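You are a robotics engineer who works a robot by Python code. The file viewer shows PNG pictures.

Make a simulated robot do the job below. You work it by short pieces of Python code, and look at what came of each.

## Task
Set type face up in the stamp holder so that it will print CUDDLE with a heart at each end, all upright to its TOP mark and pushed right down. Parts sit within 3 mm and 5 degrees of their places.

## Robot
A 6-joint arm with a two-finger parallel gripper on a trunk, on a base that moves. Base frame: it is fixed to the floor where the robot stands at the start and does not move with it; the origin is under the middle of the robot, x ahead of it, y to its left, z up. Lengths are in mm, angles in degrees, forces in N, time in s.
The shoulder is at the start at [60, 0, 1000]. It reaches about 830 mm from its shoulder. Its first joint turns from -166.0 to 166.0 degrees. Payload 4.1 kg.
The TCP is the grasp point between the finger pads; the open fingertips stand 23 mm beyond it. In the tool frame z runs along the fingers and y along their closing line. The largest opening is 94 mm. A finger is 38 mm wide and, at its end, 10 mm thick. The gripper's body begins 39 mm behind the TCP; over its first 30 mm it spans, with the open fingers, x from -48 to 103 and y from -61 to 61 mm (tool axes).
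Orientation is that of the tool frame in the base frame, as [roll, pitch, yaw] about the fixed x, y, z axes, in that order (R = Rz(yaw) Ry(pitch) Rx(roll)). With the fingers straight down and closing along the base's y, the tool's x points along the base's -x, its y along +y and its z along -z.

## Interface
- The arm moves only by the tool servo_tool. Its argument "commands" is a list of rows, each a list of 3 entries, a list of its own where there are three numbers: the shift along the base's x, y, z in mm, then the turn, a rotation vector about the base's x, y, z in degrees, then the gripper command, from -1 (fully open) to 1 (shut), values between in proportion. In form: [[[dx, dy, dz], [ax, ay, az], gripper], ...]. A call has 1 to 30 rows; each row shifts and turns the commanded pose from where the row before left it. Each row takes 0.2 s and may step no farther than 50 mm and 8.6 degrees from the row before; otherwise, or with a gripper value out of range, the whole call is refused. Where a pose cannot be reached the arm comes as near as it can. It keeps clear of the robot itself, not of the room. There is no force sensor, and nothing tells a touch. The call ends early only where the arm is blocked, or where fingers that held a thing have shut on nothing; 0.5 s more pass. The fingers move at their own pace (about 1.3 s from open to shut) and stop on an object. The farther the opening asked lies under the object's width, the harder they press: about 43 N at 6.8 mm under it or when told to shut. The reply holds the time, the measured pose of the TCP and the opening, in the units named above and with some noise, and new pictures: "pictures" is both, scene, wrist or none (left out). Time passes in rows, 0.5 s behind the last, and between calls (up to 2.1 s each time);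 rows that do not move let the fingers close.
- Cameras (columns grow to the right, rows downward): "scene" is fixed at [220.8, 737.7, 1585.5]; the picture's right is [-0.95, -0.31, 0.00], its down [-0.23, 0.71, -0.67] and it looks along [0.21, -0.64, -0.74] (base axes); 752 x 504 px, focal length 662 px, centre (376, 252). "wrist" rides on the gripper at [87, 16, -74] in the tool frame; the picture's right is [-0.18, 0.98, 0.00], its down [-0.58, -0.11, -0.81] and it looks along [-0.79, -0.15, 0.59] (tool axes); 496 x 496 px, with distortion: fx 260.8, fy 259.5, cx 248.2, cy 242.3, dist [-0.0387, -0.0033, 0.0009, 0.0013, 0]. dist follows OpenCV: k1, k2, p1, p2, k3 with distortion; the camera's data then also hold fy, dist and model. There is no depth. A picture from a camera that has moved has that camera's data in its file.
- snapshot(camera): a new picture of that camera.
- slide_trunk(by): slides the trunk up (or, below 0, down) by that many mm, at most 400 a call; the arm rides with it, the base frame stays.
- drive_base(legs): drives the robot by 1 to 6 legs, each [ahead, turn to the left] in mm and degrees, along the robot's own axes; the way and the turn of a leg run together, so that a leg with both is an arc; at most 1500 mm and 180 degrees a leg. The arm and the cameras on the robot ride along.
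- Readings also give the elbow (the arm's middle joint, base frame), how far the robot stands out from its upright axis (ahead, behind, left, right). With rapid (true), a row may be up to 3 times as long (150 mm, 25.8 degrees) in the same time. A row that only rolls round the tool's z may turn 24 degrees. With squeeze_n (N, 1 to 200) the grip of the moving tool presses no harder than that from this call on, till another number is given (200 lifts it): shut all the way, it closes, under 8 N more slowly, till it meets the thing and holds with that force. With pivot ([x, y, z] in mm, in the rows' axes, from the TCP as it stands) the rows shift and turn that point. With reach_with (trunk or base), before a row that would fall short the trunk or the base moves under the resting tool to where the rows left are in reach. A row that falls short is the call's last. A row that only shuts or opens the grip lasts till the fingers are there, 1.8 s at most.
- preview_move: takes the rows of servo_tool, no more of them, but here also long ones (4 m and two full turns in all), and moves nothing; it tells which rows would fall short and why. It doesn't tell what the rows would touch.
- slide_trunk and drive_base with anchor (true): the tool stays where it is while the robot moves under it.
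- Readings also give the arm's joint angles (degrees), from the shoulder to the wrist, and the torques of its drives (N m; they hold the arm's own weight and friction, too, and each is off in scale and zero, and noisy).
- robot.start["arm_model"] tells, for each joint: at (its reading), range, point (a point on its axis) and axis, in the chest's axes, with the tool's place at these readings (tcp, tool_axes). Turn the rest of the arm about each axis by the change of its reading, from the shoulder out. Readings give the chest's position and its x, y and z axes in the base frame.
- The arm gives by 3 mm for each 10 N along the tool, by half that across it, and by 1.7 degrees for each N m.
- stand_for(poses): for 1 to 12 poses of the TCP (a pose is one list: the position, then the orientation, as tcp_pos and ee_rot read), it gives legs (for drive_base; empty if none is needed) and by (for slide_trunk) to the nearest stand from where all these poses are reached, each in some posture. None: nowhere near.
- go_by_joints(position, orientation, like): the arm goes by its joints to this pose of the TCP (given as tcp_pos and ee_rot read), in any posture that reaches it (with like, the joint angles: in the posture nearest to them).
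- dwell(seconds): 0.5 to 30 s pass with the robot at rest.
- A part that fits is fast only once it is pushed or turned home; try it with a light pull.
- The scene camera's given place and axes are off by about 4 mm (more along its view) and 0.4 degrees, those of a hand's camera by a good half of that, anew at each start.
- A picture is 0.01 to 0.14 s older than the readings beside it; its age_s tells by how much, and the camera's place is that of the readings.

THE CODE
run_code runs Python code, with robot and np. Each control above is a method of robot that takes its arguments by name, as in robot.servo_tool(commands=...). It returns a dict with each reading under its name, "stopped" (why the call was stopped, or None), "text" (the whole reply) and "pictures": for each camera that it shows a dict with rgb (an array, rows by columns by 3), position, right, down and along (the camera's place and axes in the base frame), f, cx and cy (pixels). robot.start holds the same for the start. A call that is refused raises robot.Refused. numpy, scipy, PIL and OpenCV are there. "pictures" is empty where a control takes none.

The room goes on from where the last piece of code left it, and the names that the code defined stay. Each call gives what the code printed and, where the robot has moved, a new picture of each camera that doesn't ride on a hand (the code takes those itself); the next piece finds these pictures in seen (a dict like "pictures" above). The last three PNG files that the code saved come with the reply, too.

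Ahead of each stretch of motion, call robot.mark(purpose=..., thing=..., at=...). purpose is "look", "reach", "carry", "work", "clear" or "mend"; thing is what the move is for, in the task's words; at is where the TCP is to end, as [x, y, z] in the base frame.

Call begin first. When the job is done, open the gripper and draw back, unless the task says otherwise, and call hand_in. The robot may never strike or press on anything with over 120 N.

Request:
begin()

```text
The code runs in /workdir/runs/start0.
clock: 0.0
tcp_pos: [369.0, -175.0, 1144.3]
ee_rot: [-179.9, 0.0, -179.9]
gripper_width: 93.9
joint angles: [29.6, -3.6, 0.0, 98.3, 0.0, 85.3, -29.6]
joint torques: [-0.12, -7.8, -0.47, -7.62, -0.15, 0.11, 0.0]
elbow: [73.9, -7.7, 1310.6]
trunk travel left (down, up): [-430.0, 160.0]
robot x, y, heading: [-0.8, -0.5, 0.0]
stands out: [420.0, 255.0, 282.0, 268.0]
chest position: [-0.5, -0.9, 999.9]
chest axes: [[1.0, 0.0, 0.0], [0.0, 1.0, 0.0], [0.0, 0.0, 1.0]]
at 0 s; pictures: scene
```

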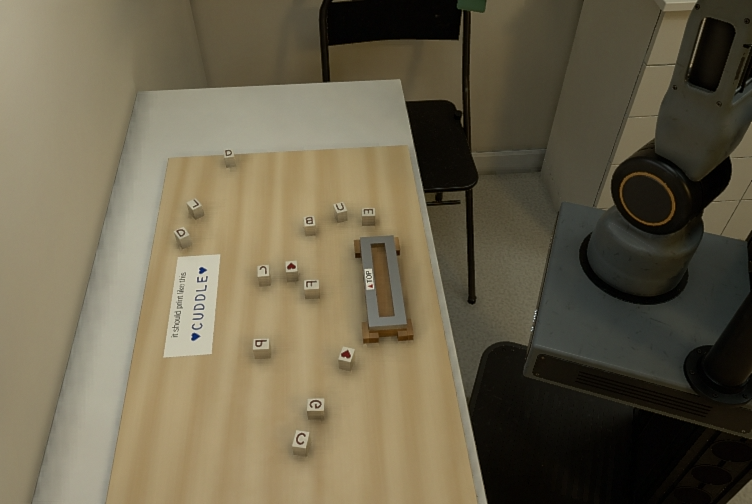

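```python
import cv2
from PIL import Image
print({k:v for k,v in robot.start.items() if k not in('pictures',)})
s=robot.snapshot(camera='scene'); w=robot.snapshot(camera='wrist')
S=s['pictures']['scene']; W=w['pictures']['wrist']
print({k:v for k,v in S.items() if k!='rgb'});print({k:v for k,v in W.items() if k!='rgb'})
Image.fromarray(S['rgb'][130:480,140:440]).resize((1200,1400),Image.LANCZOS).save('s.png')
Image.fromarray(W['rgb']).resize((992,992),Image.LANCZOS).save('w.png')
```

```text
{'stopped': None, 'text': 'clock: 0.0\ntcp_pos: [369.0, -175.0, 1144.3]\nee_rot: [-179.9, 0.0, -179.9]\ngripper_width: 93.9\njoint angles: [29.6, -3.6, 0.0, 98.3, 0.0, 85.3, -29.6]\njoint torques: [-0.12, -7.8, -0.47, -7.62, -0.15, 0.11, 0.0]\nelbow: [73.9, -7.7, 1310.6]\ntrunk travel left (down, up): [-430.0, 160.0]\nrobot x, y, heading: [-0.8, -0.5, 0.0]\nstands out: [420.0, 255.0, 282.0, 268.0]\nchest position: [-0.5, -0.9, 999.9]\nchest axes: [[1.0, 0.0, 0.0], [0.0, 1.0, 0.0], [0.0, 0.0, 1.0]]', 'clock': 0.0, 'tcp_pos': [369.0, -175.0, 1144.3], 'ee_rot': [-179.9, 0.0, -179.9], 'gripper_width': 93.9, 'joint angles': [29.6, -3.6, 0.0, 98.3, 0.0, 85.3, -29.6], 'joint torques': [-0.12, -7.8, -0.47, -7.62, -0.15, 0.11, 0.0], 'elbow': [73.9, -7.7, 1310.6], 'trunk travel left (down, up)': [-430.0, 160.0], 'robot x, y, heading': [-0.8, -0.5, 0.0], 'stands out': [420.0, 255.0, 282.0, 268.0], 'chest position': [-0.5, -0.9, 999.9], 'chest axes': [[1.0, 0.0, 0.0], [0.0, 1.0, 0.0], [0.0, 0.0, 1.0]], 'arm_model': {'at': [29.59, -3.56, 0.0, 98.26, 0.0, 85.31, -29.6], 'range': [[-164.0, 164.0], [-84.0, 118.0], [0.0, 0.0], [2.0, 147.0], [-164.0, 164.0], [-115.0, 115.0], [-172.0, 172.0]], 'point': [[60.0, 0.0, -160.8], [60.0, 0.0, 0.1], [55.0, 2.8, 93.5], [74.6, -8.3, 313.9], [170.6, -62.8, 341.2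], [369.1, -175.5, 322.4], [369.1, -175.5, 252.4]], 'axis': [[0.0, 0.0, -1.0], [0.4938, 0.8696, 0.0], [0.0, 0.0, 0.0], [0.4938, 0.8696, 0.0], [0.8667, -0.4921, -0.0819], [0.4938, 0.8696, 0.0], [-0.0001, 0.0001, -1.0]], 'slides': [False, False, False, False, False, False, False], 'tcp': [369.1, -175.5, 145.4], 'tool_axes': [[-1.0, -0.0002, 0.0001], [-0.0002, 1.0, 0.0001], [-0.0001, 0.0001, -1.0]]}}
{'position': array([ 220.8,  737.7, 1585.5]), 'right': array([-0.951 , -0.3092,  0.    ]), 'down': array([-0.2293,  0.7051, -0.671 ]), 'along': array([ 0.2075, -0.6381, -0.7415]), 'f': 661.7, 'cx': 376.0, 'cy': 252.0, 'age_s': 0.033}
{'position': array([ 281.7, -159.1, 1219.2]), 'right': array([1.831e-01, 9.830e-01, 1.000e-04]), 'down': array([ 0.5808, -0.1083,  0.8069]), 'along': array([ 0.7932, -0.1477, -0.5908]), 'f': 260.8, 'cx': 248.2, 'cy': 242.3, 'fy': 259.5, 'dist': array([-0.0387, -0.0033,  0.0009,  0.0013,  0.    ]), 'model': 'radial', 'age_s': 0.048}
at 0 s; pictures: s.png, w.png
```

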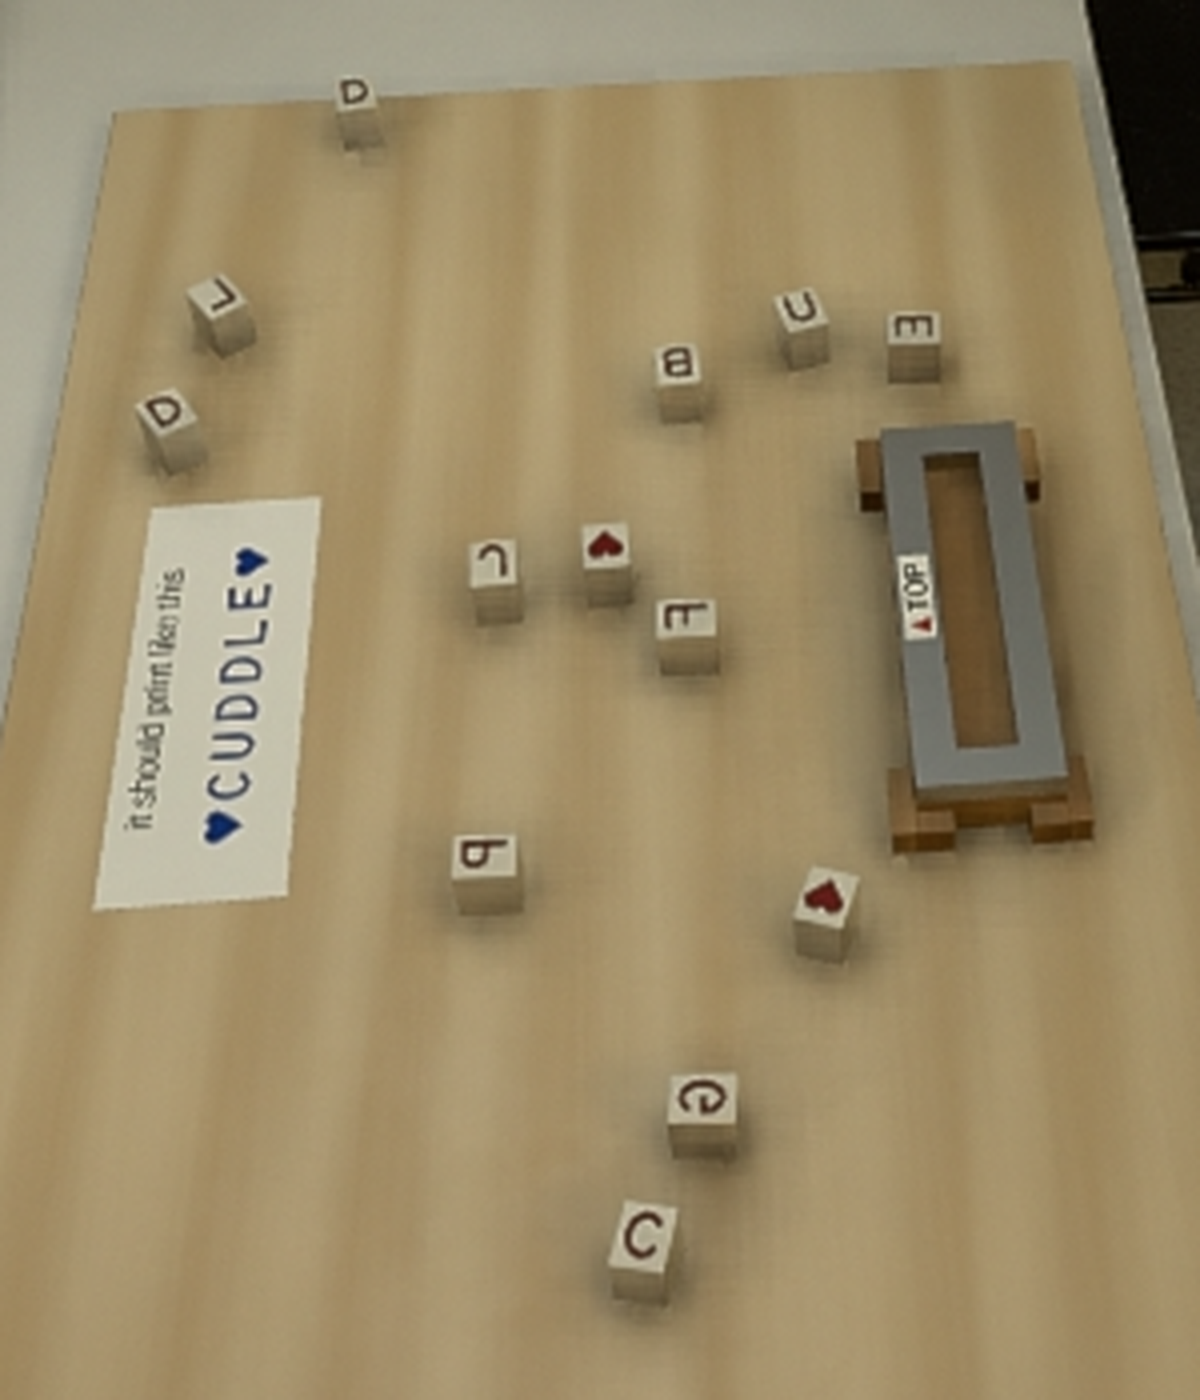

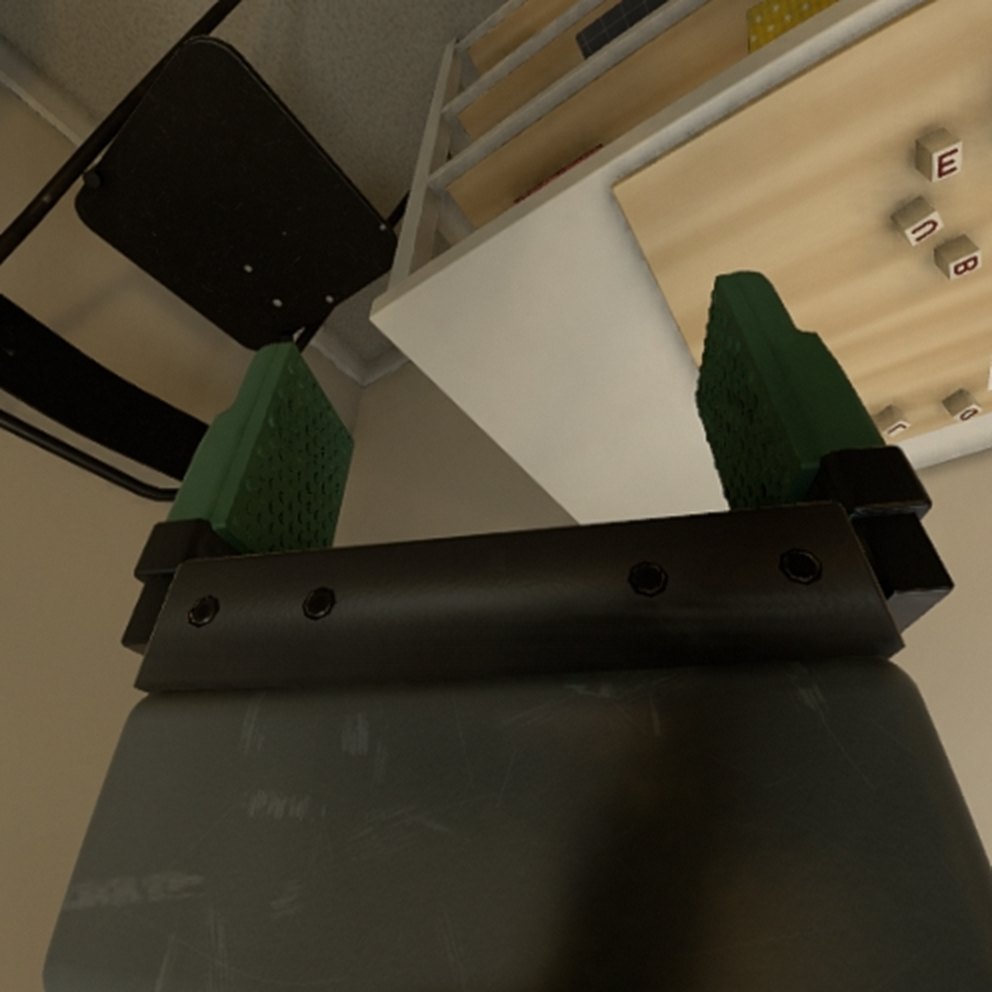

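```python
from scipy.spatial.transform import Rotation as Rot
from scipy.optimize import least_squares
def snap(cam,n=6):
    ps=[robot.snapshot(camera=cam) for _ in range(n)]
    P=dict(ps[0]['pictures'][cam])
    P['rgb']=np.mean([p['pictures'][cam]['rgb'].astype(float) for p in ps],0)
    for k in('position','right','down','along'): P[k]=np.mean([p['pictures'][cam][k] for p in ps],0)
    if 'tcp_pos' in ps[0]:
        P['tcp']=np.mean([p['tcp_pos'] for p in ps],0)
        P['R']=Rot.from_euler('xyz',[p['ee_rot'] for p in ps],degrees=True).mean().as_matrix()
    return P
def Km(P): return np.array([[P['f'],0,P['cx']],[0,P.get('fy',P['f']),P['cy']],[0,0,1.]])
def Rm(P):
    u,_,v=np.linalg.svd(np.array([P['right'],P['down'],P['along']]));return u@v
def ray(P,uv):
    n=cv2.undistortPoints(np.array(uv,float).reshape(-1,1,2),Km(P),np.array(P.get('dist',np.zeros(5)),float)).reshape(-1,2)
    d=np.c_[n,np.ones(len(n))]@Rm(P); return d/np.linalg.norm(d,axis=1)[:,None]
def onz(P,uv,z):
    d=ray(P,uv); return P['position']+d*((z-P['position'][2])/d[:,2])[:,None]
def proj(P,X):
    c=(np.array(X,float).reshape(-1,3)-P['position'])@Rm(P).T
    x=c[:,0]/c[:,2];y=c[:,1]/c[:,2]
    k1,k2,p1,p2,k3=P.get('dist',np.zeros(5)); r=x*x+y*y; s=1+k1*r+k2*r*r+k3*r**3
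    xd=x*s+2*p1*x*y+p2*(r+2*x*x); yd=y*s+p1*(r+2*y*y)+2*p2*x*y
    return np.c_[xd*P['f']+P['cx'],yd*P.get('fy',P['f'])+P['cy']]
def tri(obs):
    A=np.zeros((3,3));b=np.zeros(3)
    for P,uv in obs:
        d=ray(P,uv)[0];M=np.eye(3)-np.outer(d,d);A+=M;b+=M@P['position']
    X=np.linalg.solve(A,b); return X,[ (proj(P,X)[0]-uv).round(1) for P,uv in obs]
def crop(P,x0,y0,x1,y1,k,name=None,gain=1.3):
    im=cv2.resize(np.clip(P['rgb'][y0:y1,x0:x1]*gain,0,255).astype(np.float32),None,fx=k,fy=k,interpolation=cv2.INTER_CUBIC)
    im=np.clip(im,0,255).astype(np.uint8)
    if name: Image.fromarray(im).save(name)
    return im
def ortho(P,x0,x1,y0,y1,z,k,name=None,gain=1.3,grid=10):
    # up = +x, left = +y
    xs=x1-(np.arange(int((x1-x0)*k))+.5)/k; ys=y1-(np.arange(int((y1-y0)*k))+.5)/k
    X,Y=np.meshgrid(xs,ys,indexing='ij')
    uv=proj(P,np.c_[X.ravel(),Y.ravel(),np.full(X.size,z)]).reshape(*X.shape,2).astype(np.float32)
    im=np.clip(cv2.remap(P['rgb'].astype(np.float32),uv[...,0],uv[...,1],cv2.INTER_CUBIC)*gain,0,255).astype(np.uint8)
    if grid:
        for x in range(int(np.ceil(x0/grid))*grid,int(x1)+1,grid):
            r=int((x1-x)*k);cv2.line(im,(0,r),(8,r),(0,0,255),1);cv2.putText(im,str(x),(10,r+4),0,.4,(0,0,255),1)
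        for y in range(int(np.ceil(y0/grid))*grid,int(y1)+1,grid):
            c=int((y1-y)*k);cv2.line(im,(c,0),(c,8),(0,0,255),1);cv2.putText(im,str(y),(c-12,20),0,.4,(0,0,255),1)
    if name: Image.fromarray(im).save(name)
    return im
np.set_printoptions(precision=2,suppress=True)
print(s.keys())
S0=snap('scene',12);W0=snap('wrist',12)
for n,a,b in [('E',(914,327),(946,163)),('U',(799,306),(924,229)),('B',(678,361),(965,265)),('D',(164,411),(966,412)),('L',(217,296),(897,426))]:
    print(n,tri([(S0,np.array(a)/4+[139.5,129.5]),(W0,np.array(b)/2-.5)]))
crop(S0,330,190,430,380,7,'a.png');crop(W0,420,50,496,150,12,'b.png')
```

```text
dict_keys(['stopped', 'text', 'taken', 'pictures'])
E (array([448.06,  73.71, 898.98]), [array([0.7, 0.5]), array([-0.3,  1.2])])
U (array([490.79,  77.81, 899.57]), [array([1.4, 1.1]), array([-0.5,  2.2])])
B (array([522.93, 118.31, 898.99]), [array([1.4, 1.2]), array([-0.6,  2.1])])
D (array([688.14, 198.97, 896.48]), [array([2.3, 2.6]), array([-0.6,  2.6])])
L (array([697.47, 141.34, 897.48]), [array([2.4, 2.9]), array([-0.6,  3. ])])
at 0 s; pictures: a.png, b.png
```

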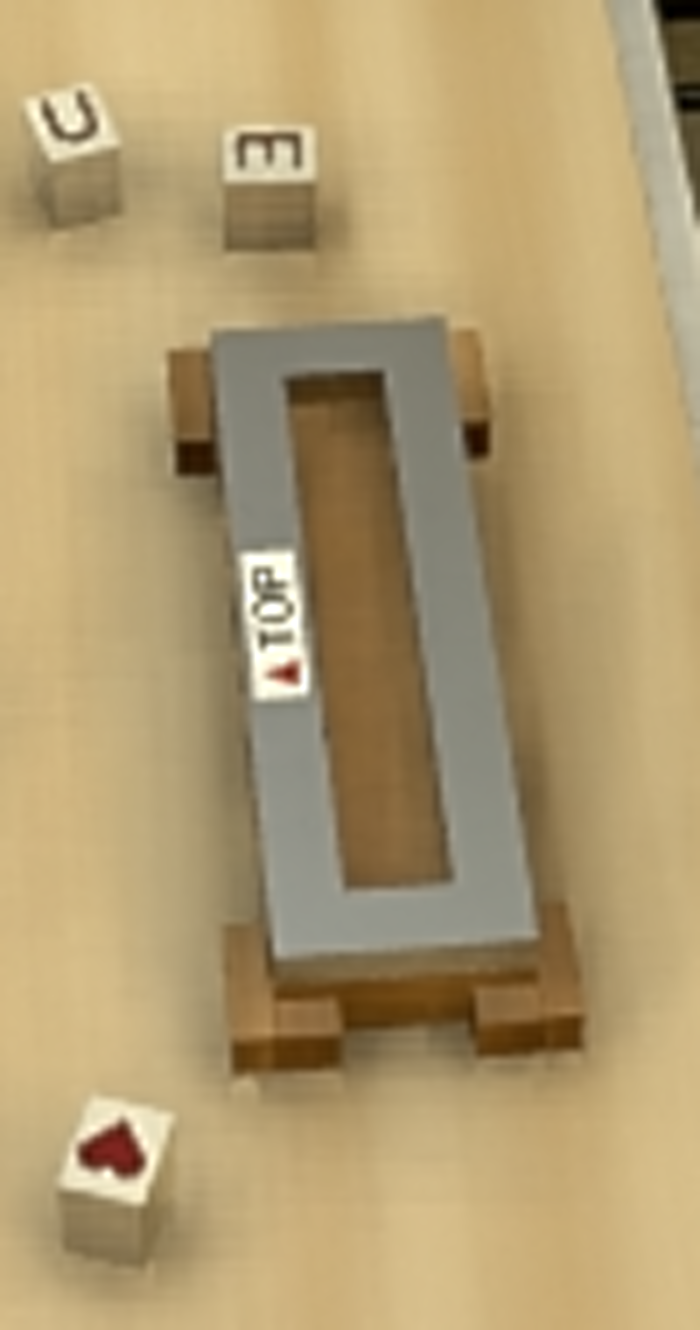

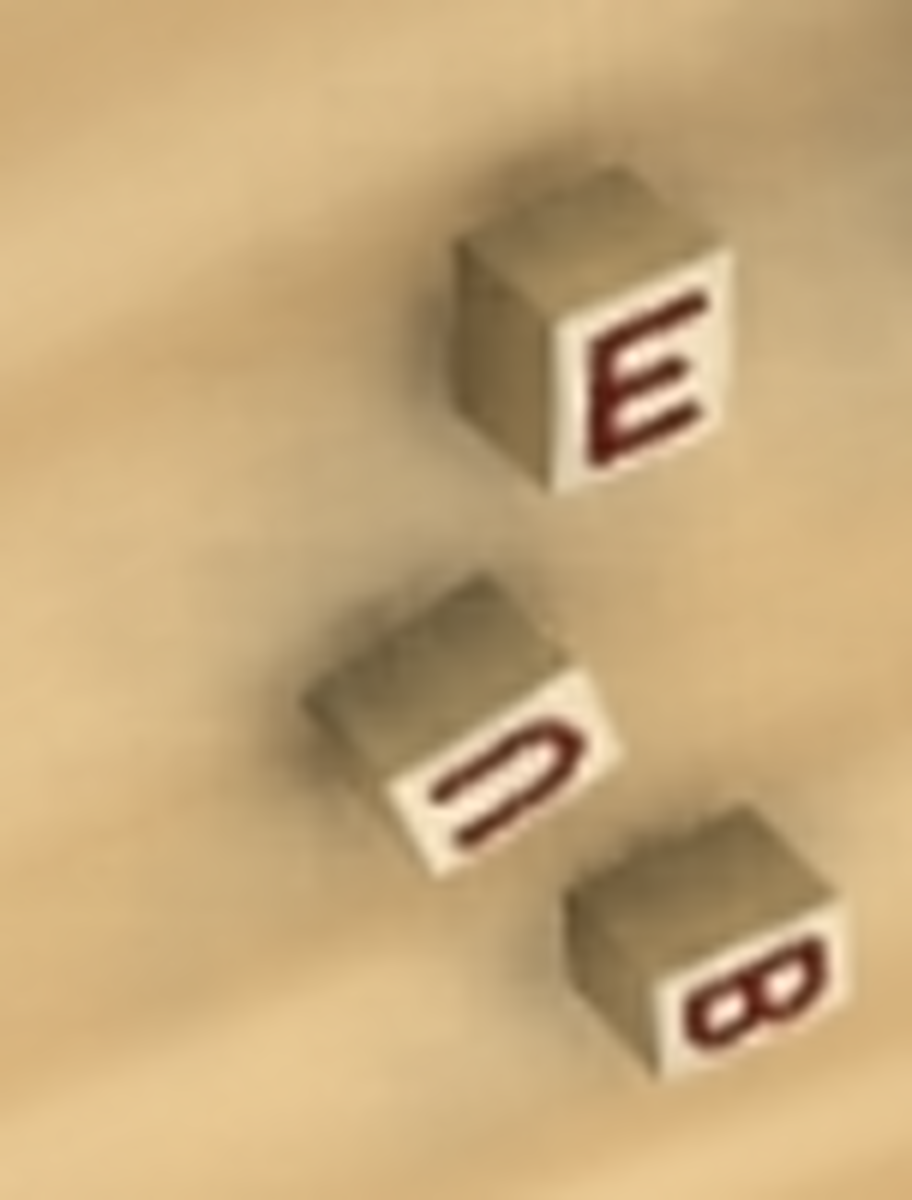

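```python
ortho(S0,320,740,-20,480,899,2.6,'a.png',grid=20)
ortho(S0,340,460,100,330,895,6,'b.png',grid=10)
pcs={'D1':(354,92),'L':(217,296),'D2':(164,411),'B':(678,361),'U':(799,306),'E':(914,327),'J':(493,561),'H1':(605,545),'F':(686,615),'P':(484,853),'H2':(826,897),'G':(703,1097),'C':(644,1236)}
P0={k:onz(S0,np.array(v)/4+[139.5,129.5],899)[0] for k,v in pcs.items()}
print(P0)
t=[ortho(S0,p[0]-20,p[0]+20,p[1]-20,p[1]+20,899,7,grid=0)[:279,:279] for k,p in P0.items()]
t+= [t[0]*0]*2
Image.fromarray(np.vstack([np.hstack(t[i*5:i*5+5]) for i in range(3)])).save('c.png')
```

```text
{'D1': array([708.07,  14.33, 899.  ]), 'L': array([702.95, 138.14, 899.  ]), 'D2': array([692.11, 197.41, 899.  ]), 'B': array([525.86, 116.68, 899.  ]), 'U': array([493.73,  75.77, 899.  ]), 'E': array([449.36,  73.12, 899.  ]), 'J': array([549.91, 225.84, 899.  ]), 'H1': array([516.37, 207.33, 899.  ]), 'F': array([478.36, 227.66, 899.  ]), 'P': array([502.51, 336.24, 899.  ]), 'H2': array([395.82, 318.59, 899.  ]), 'G': array([406.51, 394.2 , 899.  ]), 'C': array([406.24, 439.61, 899.  ])}
at 0 s; pictures: a.png, b.png, c.png
```

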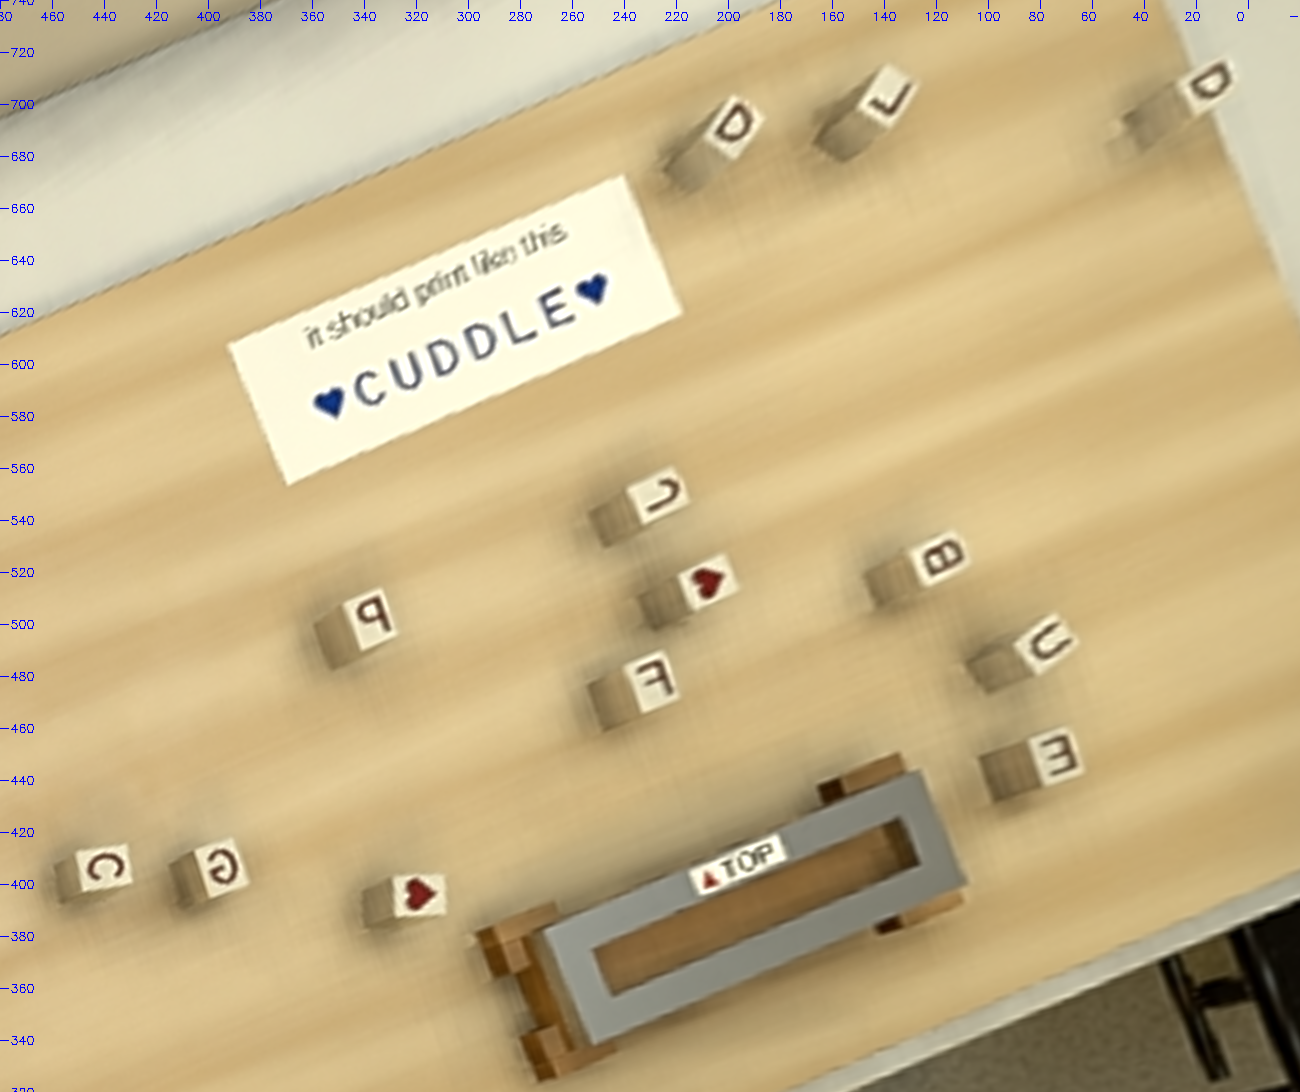

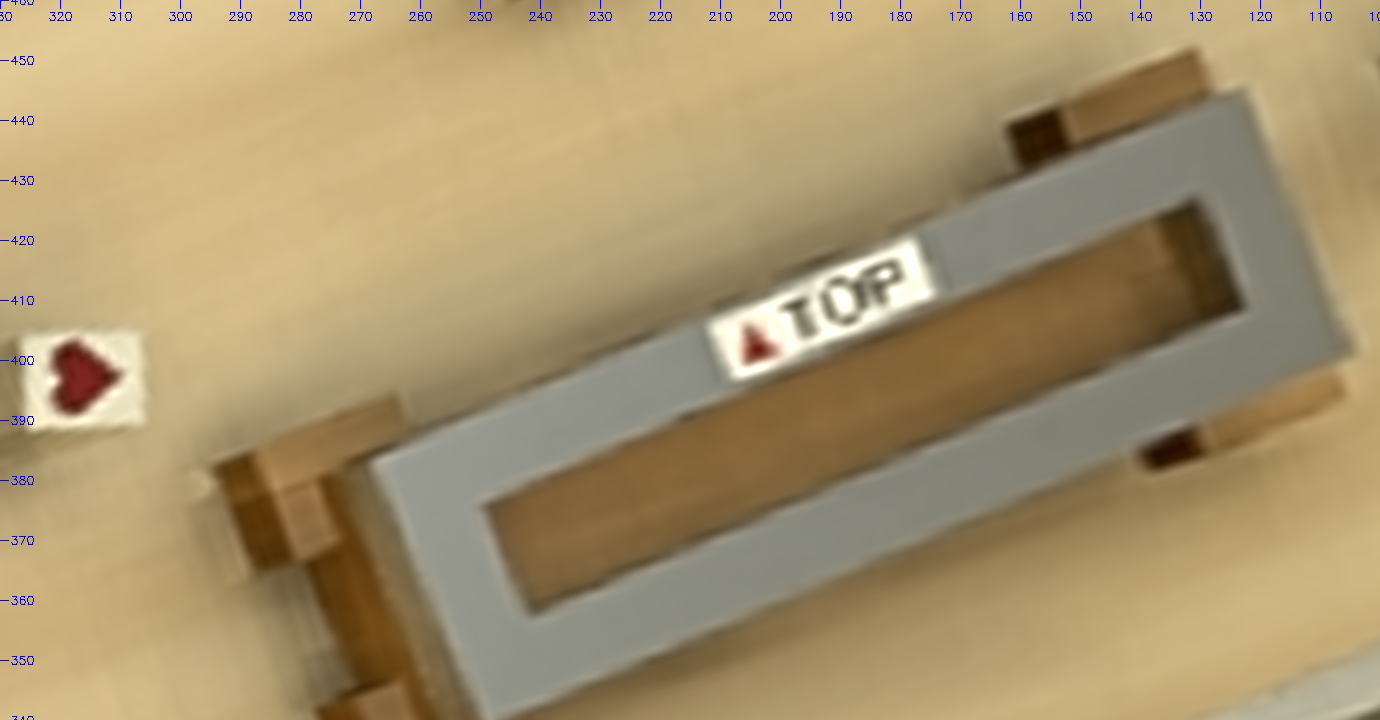

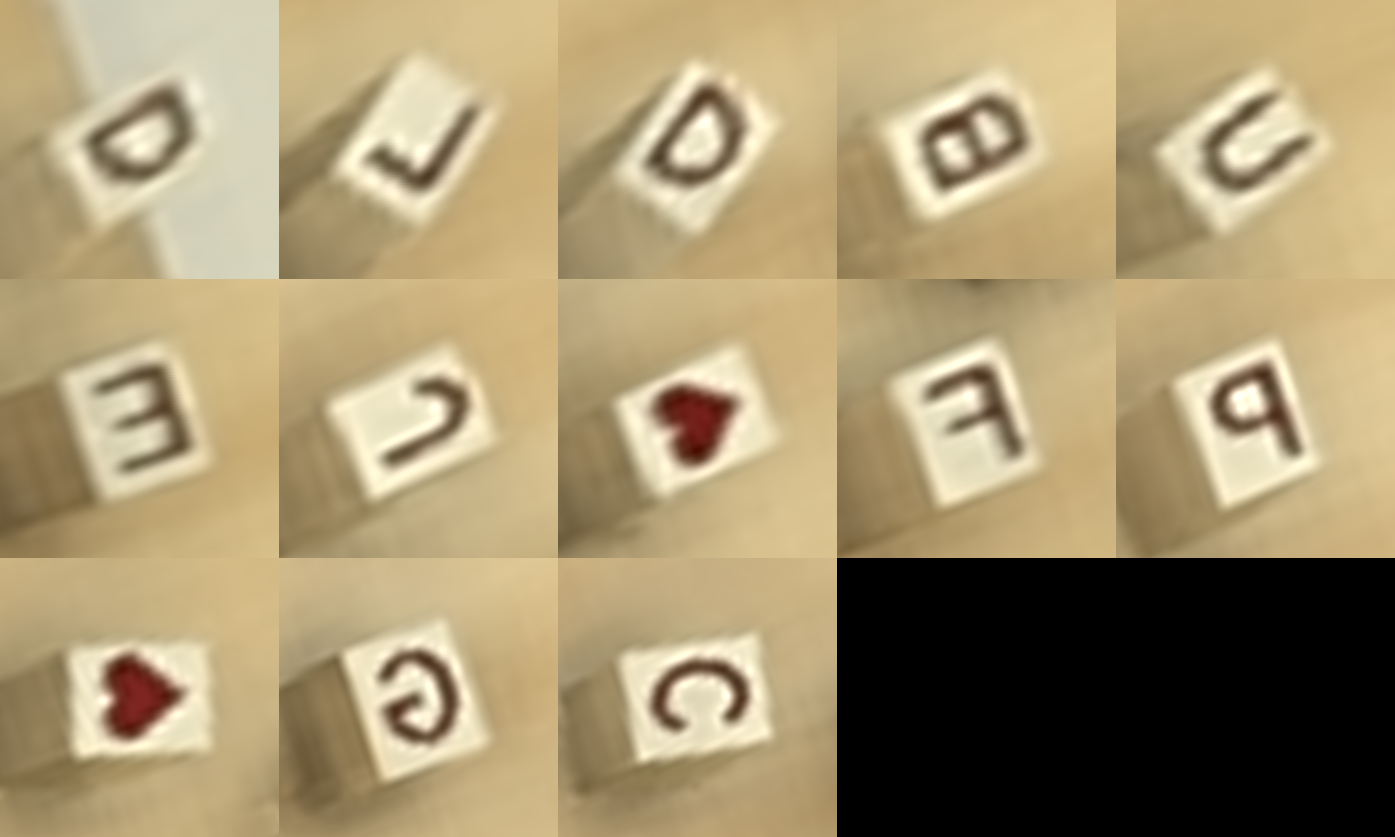

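```python
R0=Rot.from_euler('xyz',robot.start['ee_rot'],degrees=True).as_matrix(); T0=np.array(robot.start['tcp_pos'])
WT=dict(W0); WT['position']=R0.T@(W0['position']-T0)
for k in('right','down','along'): WT[k]=R0.T@W0[k]
print({k:np.round(WT[k],4).tolist() for k in('position','right','down','along')})
def planeview(P,o,ex,ey,xr,yr,k,gain=2.5,grid=10):
    xs=xr[0]+(np.arange(int((xr[1]-xr[0])*k))+.5)/k; ys=yr[0]+(np.arange(int((yr[1]-yr[0])*k))+.5)/k
    X,Y=np.meshgrid(xs,ys)
    pts=np.array(o)+X.reshape(-1,1)*np.array(ex)+Y.reshape(-1,1)*np.array(ey)
    uv=proj(P,pts).reshape(*X.shape,2).astype(np.float32)
    im=np.clip(cv2.remap(P['rgb'].astype(np.float32),uv[...,0],uv[...,1],cv2.INTER_CUBIC)*gain,0,255).astype(np.uint8)
    if grid:
        for x in range(int(np.ceil(xr[0]/grid))*grid,int(xr[1])+1,grid):
            c=int((x-xr[0])*k);cv2.line(im,(c,0),(c,8),(0,255,255),1);cv2.putText(im,str(x),(c-10,20),0,.4,(0,255,255),1)
            for y in range(int(np.ceil(yr[0]/grid))*grid,int(yr[1])+1,grid):
                r=int((y-yr[0])*k);cv2.circle(im,(c,r),1,(0,255,255),-1)
        for y in range(int(np.ceil(yr[0]/grid))*grid,int(yr[1])+1,grid):
            r=int((y-yr[0])*k);cv2.putText(im,str(y),(2,r+4),0,.4,(0,255,255),1)
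    return im
a=planeview(WT,[0,-47,0],[1,0,0],[0,0,1],(-40,40),(-45,40),8);b=planeview(WT,[0,47,0],[1,0,0],[0,0,1],(-40,40),(-45,40),8)
Image.fromarray(np.hstack([a,b])).save('a.png')
crop(W0,50,120,490,360,3,'b.png',gain=2.5)
# heights
def sc(p): return (np.array(p)+.5)/7-.5+[330,190]
def drop(P,top,bot,z):
    X=onz(P,top,z)[0]
    r=least_squares(lambda h:(proj(P,X-[0,0,h[0]])[0]-bot),[10]);return X,r.x,r.fun
print('E',drop(S0,sc((223,183)),sc((224,250)),899),drop(S0,sc((317,181)),sc((316,249)),899))
print('H2',drop(S0,sc((143,1206)),sc((146,1267)),899))
print('slot',drop(S0,sc((384,371)),sc((383,399)),895))
print('holder',drop(S0,sc((400,948)),sc((399,1026)),895))
def wc(p): return (np.array(p)+.5)/12-.5+[420,50]
print('Ew',drop(W0,wc((556,320)),wc((455,240)),899),drop(W0,wc((732,247)),wc((620,167)),899),drop(W0,wc((552,495)),wc((455,405)),899))
```

```text
{'position': [87.2721, 15.9216, -74.9279], 'right': [-0.1848, 0.9827, -0.0018], 'down': [-0.5806, -0.1107, -0.8067], 'along': [-0.7929, -0.1481, 0.5911]}
E (array([455.58,  85.02, 899.  ]), array([20.1]), array([ 0.08, -0.  ])) (array([436.97,  78.33, 899.  ]), array([20.41]), array([ 0.16, -0.  ]))
H2 (array([387.25, 328.08, 899.  ]), array([19.69]), array([ 0.03, -0.  ]))
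slot (array([408.2, 122.5, 895. ]), array([8.43]), array([0.09, 0.  ]))
holder (array([362.03, 259.03, 895.  ]), array([24.72]), array([-0.08, -0.  ]))
Ew (array([439.96,  63.25, 899.  ]), array([19.41]), array([ 0.11, -0.14])) (array([435.07,  77.52, 899.  ]), array([19.95]), array([ 0.15, -0.21])) (array([457.61,  70.03, 899.  ]), array([20.1]), array([-0.14,  0.16]))
at 0 s; pictures: a.png, b.png
```

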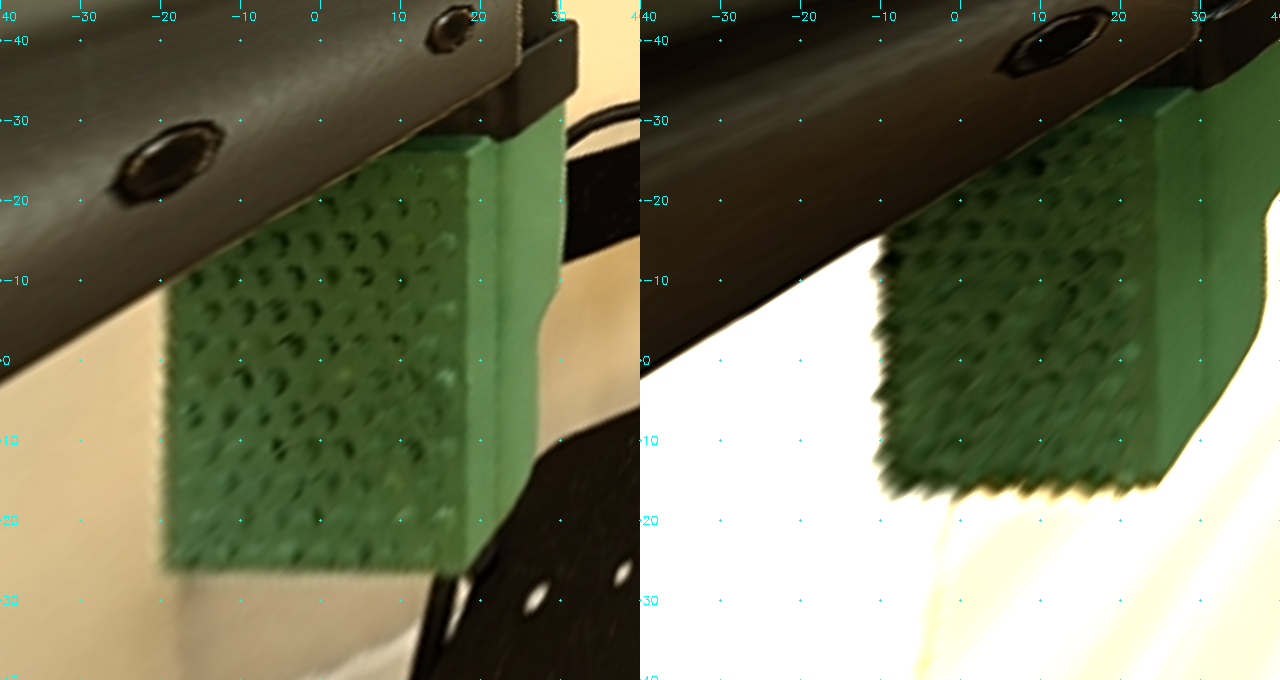

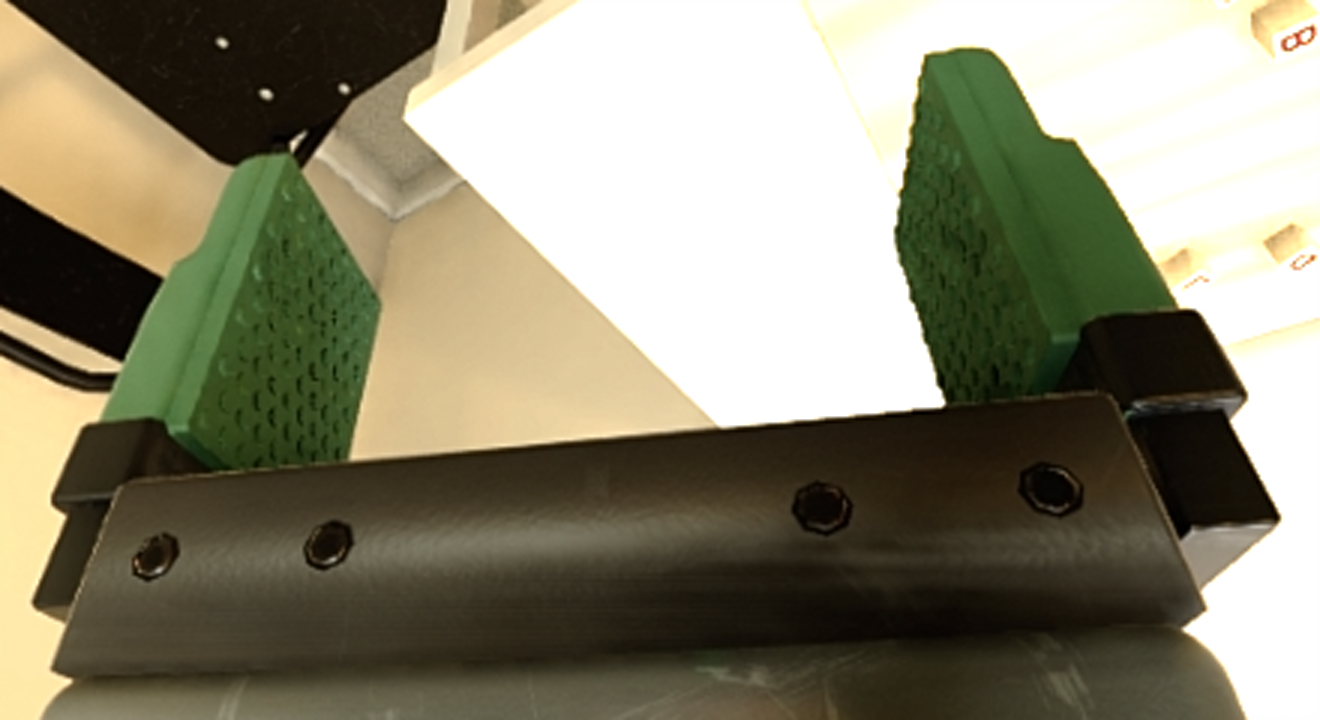

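```python
from scipy.ndimage import map_coordinates
for i in range(4):
    p=robot.snapshot(camera='wrist');print(p['pictures']['wrist']['position'],np.round(p['pictures']['wrist']['along'],4).tolist(),p['taken'])
def hv(a): a=np.radians(a); return np.array([np.cos(a),np.sin(a),0.])
def rect(x,y,th,z,h,w):
    c=np.array([x,y,z]);u=hv(th)*h/2;l=hv(th+90)*w/2
    return np.array([c+u+l,c-u+l,c-u-l,c+u-l])   # edges: left,bottom,right,top
def edgepts(P,A,B,rng=2.0,step=1.0,m=0.15,ch=None,minstr=3):
    a,b=proj(P,[A,B]);L=np.linalg.norm(a-b);n=int(np.clip(L*(1-2*m)/step,3,60))
    ts=np.linspace(m,1-m,n);X=A+(B-A)*ts[:,None]
    uv=proj(P,X);t=proj(P,X+(B-A)*1e-3)-uv;t/=np.linalg.norm(t,axis=1)[:,None];nn=np.c_[-t[:,1],t[:,0]]
    ss=np.arange(-rng-1.5,rng+1.51,.1);out=[]
    H,Wd=P['rgb'].shape[:2]
    if 'spl' not in P:
        from scipy.ndimage import spline_filter
        P['spl']=[spline_filter(cv2.GaussianBlur(P['rgb'][...,c].astype(float),(0,0),.5)) for c in range(3)]
    for p,q,tt in zip(uv,nn,ts):
        if not(4<p[0]<Wd-5 and 4<p[1]<H-5): continue
        pp=p+ss[:,None]*q
        v=np.array([map_coordinates(P['spl'][c],[pp[:,1],pp[:,0]],order=3,prefilter=False,mode='mirror') for c in (range(3) if ch is None else ch)])
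        g=np.sqrt((np.gradient(v,.1,axis=1)**2).mean(0))
        i=15+np.argmax(g[15:-15])
        if i in(15,len(g)-16) or g[i]<minstr: continue
        d=.5*(g[i-1]-g[i+1])/(g[i-1]-2*g[i]+g[i+1]-1e-9)
        out.append([tt,*(p+(ss[i]+.1*d)*q)])
    return np.array(out).reshape(-1,3)
def edgeres(P,A,B,o):
    X=A+(B-A)*o[:,:1];uv=proj(P,X);t=proj(P,X+(B-A)*1e-3)-uv;t/=np.linalg.norm(t,axis=1)[:,None]
    d=o[:,1:]-uv;return -d[:,0]*t[:,1]+d[:,1]*t[:,0]
def fitrect(P,x,y,th,z,h,w,free=False,rng=(2,1.2,1),edges=range(4)):
    p=np.array([x,y,th]+([h,w] if free else []),float)
    f=lambda p:rect(p[0],p[1],p[2],z,*(p[3:5] if free else (h,w)))
    for r in rng:
        c=f(p);ob=[(i,edgepts(P,c[i],c[(i+1)%4],r)) for i in edges]
        def res(p):
            c=f(p);return np.concatenate([edgeres(P,c[i],c[(i+1)%4],o) for i,o in ob if len(o)])
        q=least_squares(res,p,loss='soft_l1',f_scale=.3);p=q.x
    return p,np.sqrt(np.mean(q.fun**2)),[len(o) for i,o in ob]
TH0=dict(D1=121,L=-33,D2=144,B=115,U=-58,E=20,J=115,H1=115,F=21,P=22,H2=92,G=20,C=99)
F0={}
for k,p in P0.items():
    if k=='L': p=p+[0,0,0]
    r=fitrect(S0,p[0],p[1],TH0[k],899,20,16,rng=(1.2,1,.8));F0[k]=r[0]
    print(k,r,fitrect(S0,*r[0],899,20,16,True,rng=(.8,.8))[0])
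sl=onz(S0,[sc(p) for p in[(283,378),(384,371),(454,881),(345,890)]],903.5);print(sl,sl.mean(0))
print(fitrect(S0,*sl.mean(0)[:2],23,903.5,20,128,True));print(fitrect(S0,*sl.mean(0)[:2],23,903.5,47,156,True))
```

```text
[ 281.7 -159.1 1219.2] [0.7932, -0.1477, -0.5908] 
[ 281.7 -159.1 1219.2] [0.7932, -0.1477, -0.5908] 
[ 281.7 -159.1 1219.2] [0.7932, -0.1477, -0.5908] 
[ 281.7 -159.1 1219.2] [0.7932, -0.1477, -0.5908] 
D1 (array([706.94,  15.6 , 120.71]), np.float64(0.24604543294569026), [4, 7, 4, 7]) [707.09  15.62 123.43  19.33  15.27]
L (array([702.84, 138.33, -34.65]), np.float64(0.19022592926905446), [6, 7, 6, 6]) [702.88 138.37 -34.71  20.14  15.58]
D2 (array([690.64, 197.85, 144.01]), np.float64(0.2633324113965819), [7, 6, 7, 7]) [690.42 198.04 143.98  18.94  15.6 ]
B (array([526.06, 116.7 , 118.31]), np.float64(0.4132249958862121), [6, 5, 6, 3]) [525.23 118.35 116.77  20.3   15.17]
U (array([492.21,  77.65, -53.41]), np.float64(0.20749842184954462), [6, 7, 6, 5]) [492.17  77.74 -53.81  19.83  15.69]
E (array([448.9 ,  74.54,  18.4 ]), np.float64(0.2788383703875974), [9, 5, 8, 5]) [448.86  74.65  19.02  19.2   14.8 ]
J (array([549.4 , 226.74, 115.99]), np.float64(0.27404559258721417), [7, 5, 7, 8]) [549.37 226.81 115.76  19.54  15.22]
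H1 (array([515.96, 207.58, 112.61]), np.float64(0.18056418672860997), [7, 8, 7, 8]) [515.95 207.58 113.19  19.98  15.31]
F (array([477.78, 228.81,  21.26]), np.float64(0.14138393565470556), [10, 6, 2, 6]) [477.81 228.74  21.31  19.69  16.19]
P (array([501.92, 337.12,  21.25]), np.float64(0.20644549171751458), [11, 7, 10, 7]) [501.84 337.38  22.29  19.46  15.16]
H2 (array([395.68, 318.53,  92.55]), np.float64(0.2128465043646647), [9, 8, 7, 9]) [395.62 318.54  92.65  19.62  15.4 ]
G (array([406.43, 394.87,  19.33]), np.float64(0.21454150404508185), [12, 8, 12, 6]) [406.27 394.82  18.56  19.18  15.88]
C (array([406.11, 439.84,  98.85]), np.float64(0.259833089361471), [11, 9, 11, 9]) [406.11 439.85  98.82  19.63  15.39]
[[424.61 138.18 903.5 ]
 [405.89 130.07 903.5 ]
 [355.39 247.54 903.5 ]
 [373.71 255.64 903.5 ]] [389.9  192.86 903.5 ]
(array([390.17, 192.8 ,  23.26,  20.59, 129.  ]), np.float64(0.2971889495398967), [11, 51, 10, 39])
(array([389.96, 192.91,  23.23,  47.89, 156.1 ]), np.float64(0.2911281678253549), [26, 60, 23, 54])
at 0 s; pictures: none, as the robot has not moved
```

```python
def Rh(h):
    x=hv(h);z=np.array([0,0,-1.]);return np.c_[x,np.cross(z,x),z]
def gcmd(w): return float(np.clip(1-2*w/94,-1,1))
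CMD=dict(p=np.array([368.8,-175.3,1144.8]),h=180.0,g=-1.0)
LOG=[]
def plan(wps,g=None,v=38,wmax=7.8,rad=25,gfrom=0.0,minrows=2,vend=None):
    # wps: list of (x,y,z,h); corners rounded; eased ends
    pts=np.array([[*CMD['p'],CMD['h']]]+[list(w) for w in wps],float)
    wt=np.array([1,1,1,v/wmax]);dense=[pts[0]]
    for i in range(1,len(pts)-1):
        a,b,c=pts[i-1],pts[i],pts[i+1];la=np.linalg.norm((a-b)*wt);lc=np.linalg.norm((c-b)*wt)
        A=b+(a-b)*min(rad/la,.5);C=b+(c-b)*min(rad/lc,.5)
        for t in np.linspace(0,1,12): dense.append((1-t)**2*A+2*t*(1-t)*b+t*t*C)
    dense.append(pts[-1]);dense=np.array(dense);d=np.diff(dense,axis=0)
    s=np.r_[0,np.cumsum(np.maximum(np.linalg.norm(d[:,:3],axis=1),np.abs(d[:,3])*v/wmax)+1e-9)]
    n=minrows
    while True:
        k=np.arange(n)+.5;prof=np.minimum(1,np.minimum(k/2.2,(n-k)/2.8))
        if prof.sum()*v>=s[-1]:break
        n+=1
    ss=np.r_[0,np.cumsum(prof)]/prof.sum()*s[-1]
    q=np.array([np.interp(ss,s,dense[:,j]) for j in range(4)]).T;dq=np.diff(q,axis=0)
    g=CMD['g'] if g is None else g
    return [[[float(x) for x in r[:3]],[0.,0.,float(r[3])],g if (i+1)/n>gfrom else CMD['g']] for i,r in enumerate(dq)],pts[-1],g
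def head(r):
    R=Rot.from_euler('xyz',r['ee_rot'],degrees=True).as_matrix();return np.degrees(np.arctan2(R[1,0],R[0,0]))%360
def send(rows,**kw):
    global LAST
    r=robot.servo_tool(commands=rows,**kw)
    for q in rows: CMD['p']=CMD['p']+q[0];CMD['h']+=q[1][2];CMD['g']=q[2]
    LAST=r;LOG.append((CMD['p'].copy(),CMD['h'],r))
    print('t',r['clock'],'cmd',CMD['p'],round(CMD['h'],2),'tcp',r['tcp_pos'],r['ee_rot'],'h %.2f'%head(r),'w',r['gripper_width'],'stop',r['stopped'],'\n   q',r['joint angles'],'tq',r['joint torques'],'chest',r['chest position'])
    return r
def move(wps,g=None,kw={},**k):
    rows,_,_=plan(wps,g,**k);return send(rows,**kw)
VIEWS={}
def look(name,n=5):
    P=snap('wrist',n);P['tcp']=np.array(LAST['tcp_pos']);P['R']=Rot.from_euler('xyz',LAST['ee_rot'],degrees=True).as_matrix()
    P['cmd']=(CMD['p'].copy(),CMD['h']);P['w']=LAST['gripper_width'];VIEWS[name]=P;return P
rows,_,_=plan([(405,140,1005,198)],gcmd(36))
print(len(rows),robot.preview_move(commands=rows)['text'])
robot.mark(purpose='reach',thing='heart type piece',at=[521,210,914])
move([(405,140,1005,198)],gcmd(36))
P=look('v1');crop(P,0,0,496,330,3,'a.png')
```

```text
12 every row is in reach
t 2.8 cmd [ 405.  140. 1005.] 198.0 tcp [405.2, 141.4, 1006.3] [-179.7, 0.0, -162.1] h 197.90 w 36.0 stop None 
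   q [-22.2, 3.9, 0.0, 114.1, -0.3, 62.0, 4.4] tq [0.13, -9.49, -0.41, -7.22, -0.06, -0.01, -0.05] chest [-0.6, -0.8, 999.9]
at 3 s; pictures: scene, a.png
```

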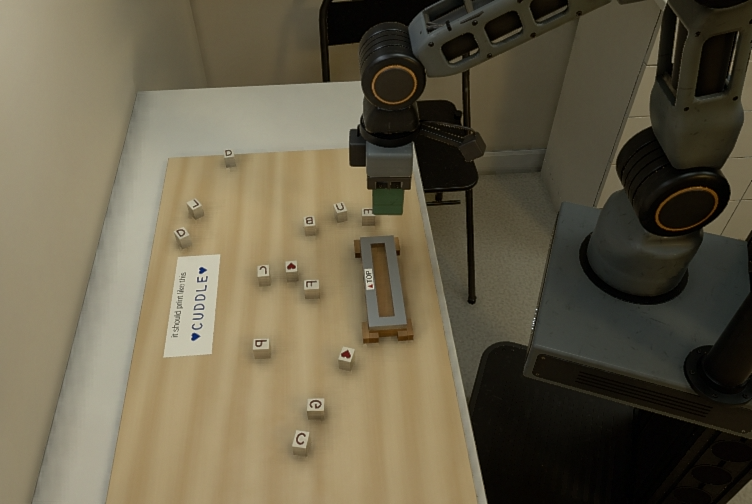

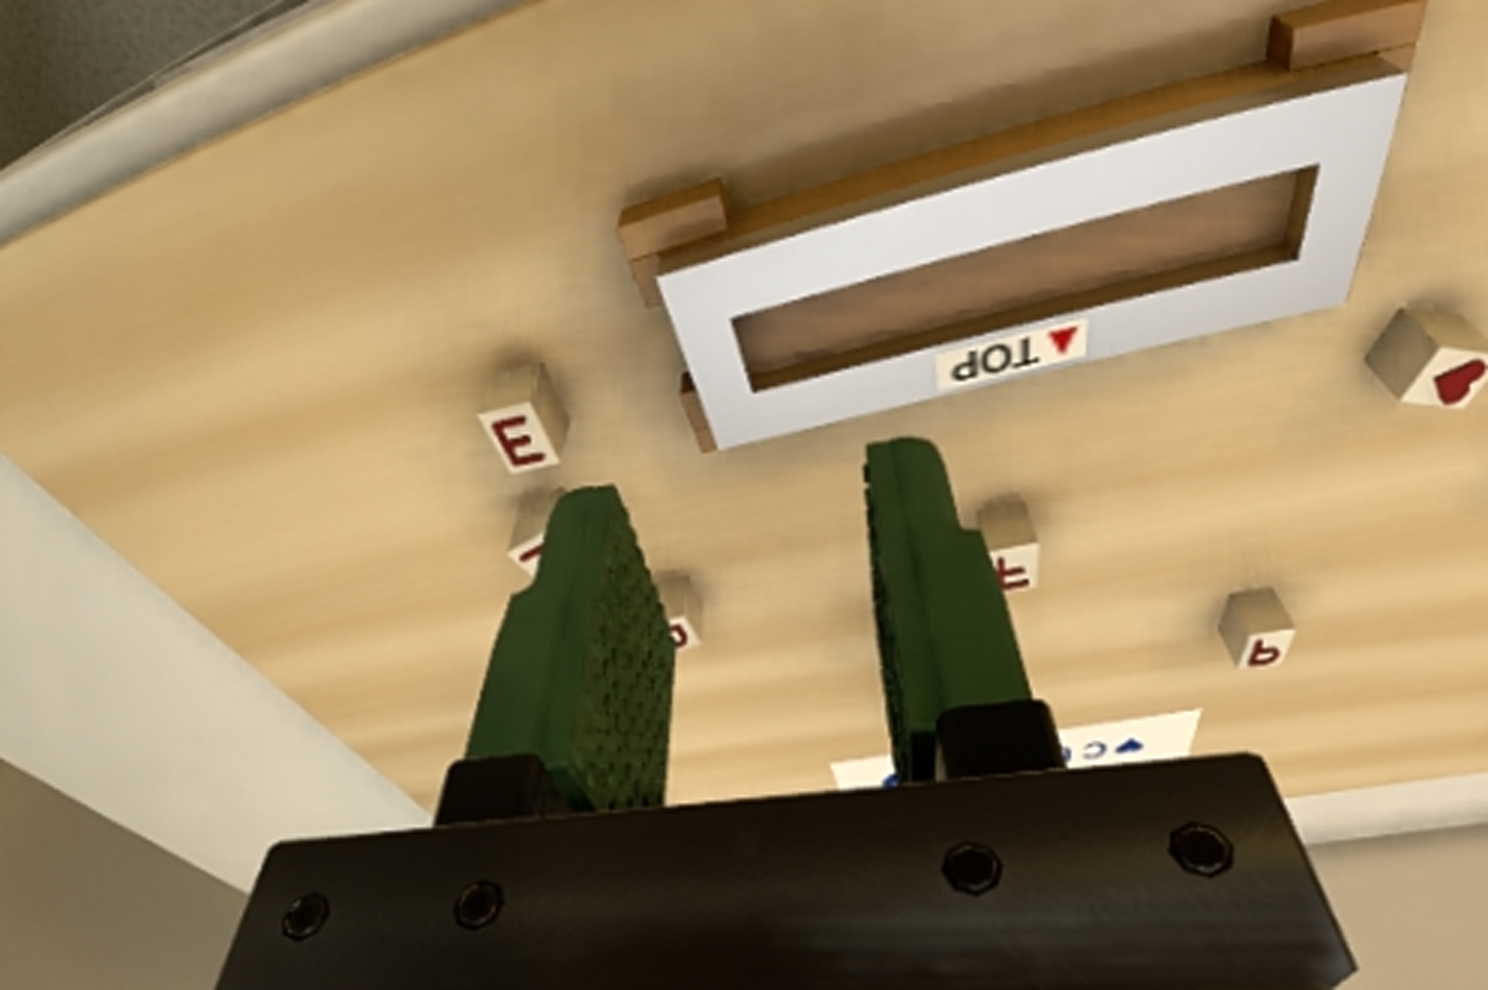

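```python
W0['tcp']=T0;W0['R']=R0;W0['w']=93.9;VIEWS['v0']=W0
def intool(P):
    Q=dict(P);Q['position']=P['R'].T@(P['position']-P['tcp'])
    for k in('right','down','along'): Q[k]=P['R'].T@P[k]
    return Q
for n in VIEWS:
    Q=intool(VIEWS[n]);print({k:np.round(Q[k],4).tolist() for k in('position','right','down','along')})
AM=robot.start['arm_model']
def fk(r):
    R=np.eye(3);t=np.zeros(3)
    for q,q0,p,a in zip(r['joint angles'],AM['at'],AM['point'],AM['axis']):
        Ri=Rot.from_rotvec(np.radians(q-q0)*np.array(a)).as_matrix();ti=np.array(p)-Ri@p
        t=R@ti+t;R=R@Ri
    return R@AM['tcp']+t+r['chest position'],Rot.from_matrix(R@np.array(AM['tool_axes']).T).as_euler('xyz',degrees=True)
print(fk(LAST),fk(robot.start));print(LAST['text'])
P=VIEWS['v1']
def c3(p): return (np.array(p)+.5)/3-.5
for a,b in zip([(283,378),(384,371),(454,881),(345,890)],[(753,392),(730,318),(1320,163),(1298,259)]):
    print(tri([(S0,sc(a)),(P,c3(b))]))
print(tri([(S0,proj(S0,[*F0['E'][:2],899])[0]),(P,c3((519,437)))]))
crop(P,140,135,370,290,6,'a.png',gain=3)
crop(W0,80,155,200,290,8,'b.png',gain=2)
crop(W0,335,125,455,270,8,'c.png',gain=2)
```

```text
{'position': [88.3258, 13.115, -73.7697], 'right': [-0.1862, 0.9825, -0.0013], 'down': [-0.5806, -0.1112, -0.8065], 'along': [-0.7927, -0.1494, 0.5911]}
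{'position': [87.2721, 15.9216, -74.9279], 'right': [-0.1848, 0.9827, -0.0018], 'down': [-0.5806, -0.1107, -0.8067], 'along': [-0.7929, -0.1481, 0.5911]}
(array([ 403.96,  138.94, 1005.82]), array([-179.74,    0.02, -162.06])) (array([ 368.41, -176.36, 1145.31]), array([ 180.,    0., -180.]))
clock: 2.8
tcp_pos: [405.2, 141.4, 1006.3]
ee_rot: [-179.7, 0.0, -162.1]
gripper_width: 36.0
joint angles: [-22.2, 3.9, 0.0, 114.1, -0.3, 62.0, 4.4]
joint torques: [0.13, -9.49, -0.41, -7.22, -0.06, -0.01, -0.05]
elbow: [112.7, 21.5, 1310.0]
joints allow a turn about the tool's z of: [160.0, -170.0]
trunk travel left (down, up): [-430.0, 160.0]
robot x, y, heading: [-0.8, -0.5, 0.0]
stands out: [455.0, 255.0, 282.0, 268.0]
chest position: [-0.6, -0.8, 999.9]
chest axes: [[1.0, 0.0, 0.0001], [0.0, 1.0, -0.0001], [-0.0001, 0.0001, 1.0]]
(array([421.83, 140.43, 904.07]), [array([1.4, 1.3]), array([-1.3,  3.6])])
(array([403.27, 133.07, 905.53]), [array([1.2, 0.9]), array([-0.9,  3.2])])
(array([355.42, 245.98, 901.24]), [array([0.3, 0.1]), array([-0.4,  0.8])])
(array([373.59, 253.91, 900.81]), [array([0.5, 0.2]), array([-0.6,  1.2])])
(array([444.28,  81.04, 901.91]), [array([1.6, 2.2]), array([-2. ,  4.7])])
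at 3 s; pictures: a.png, b.png, c.png
```

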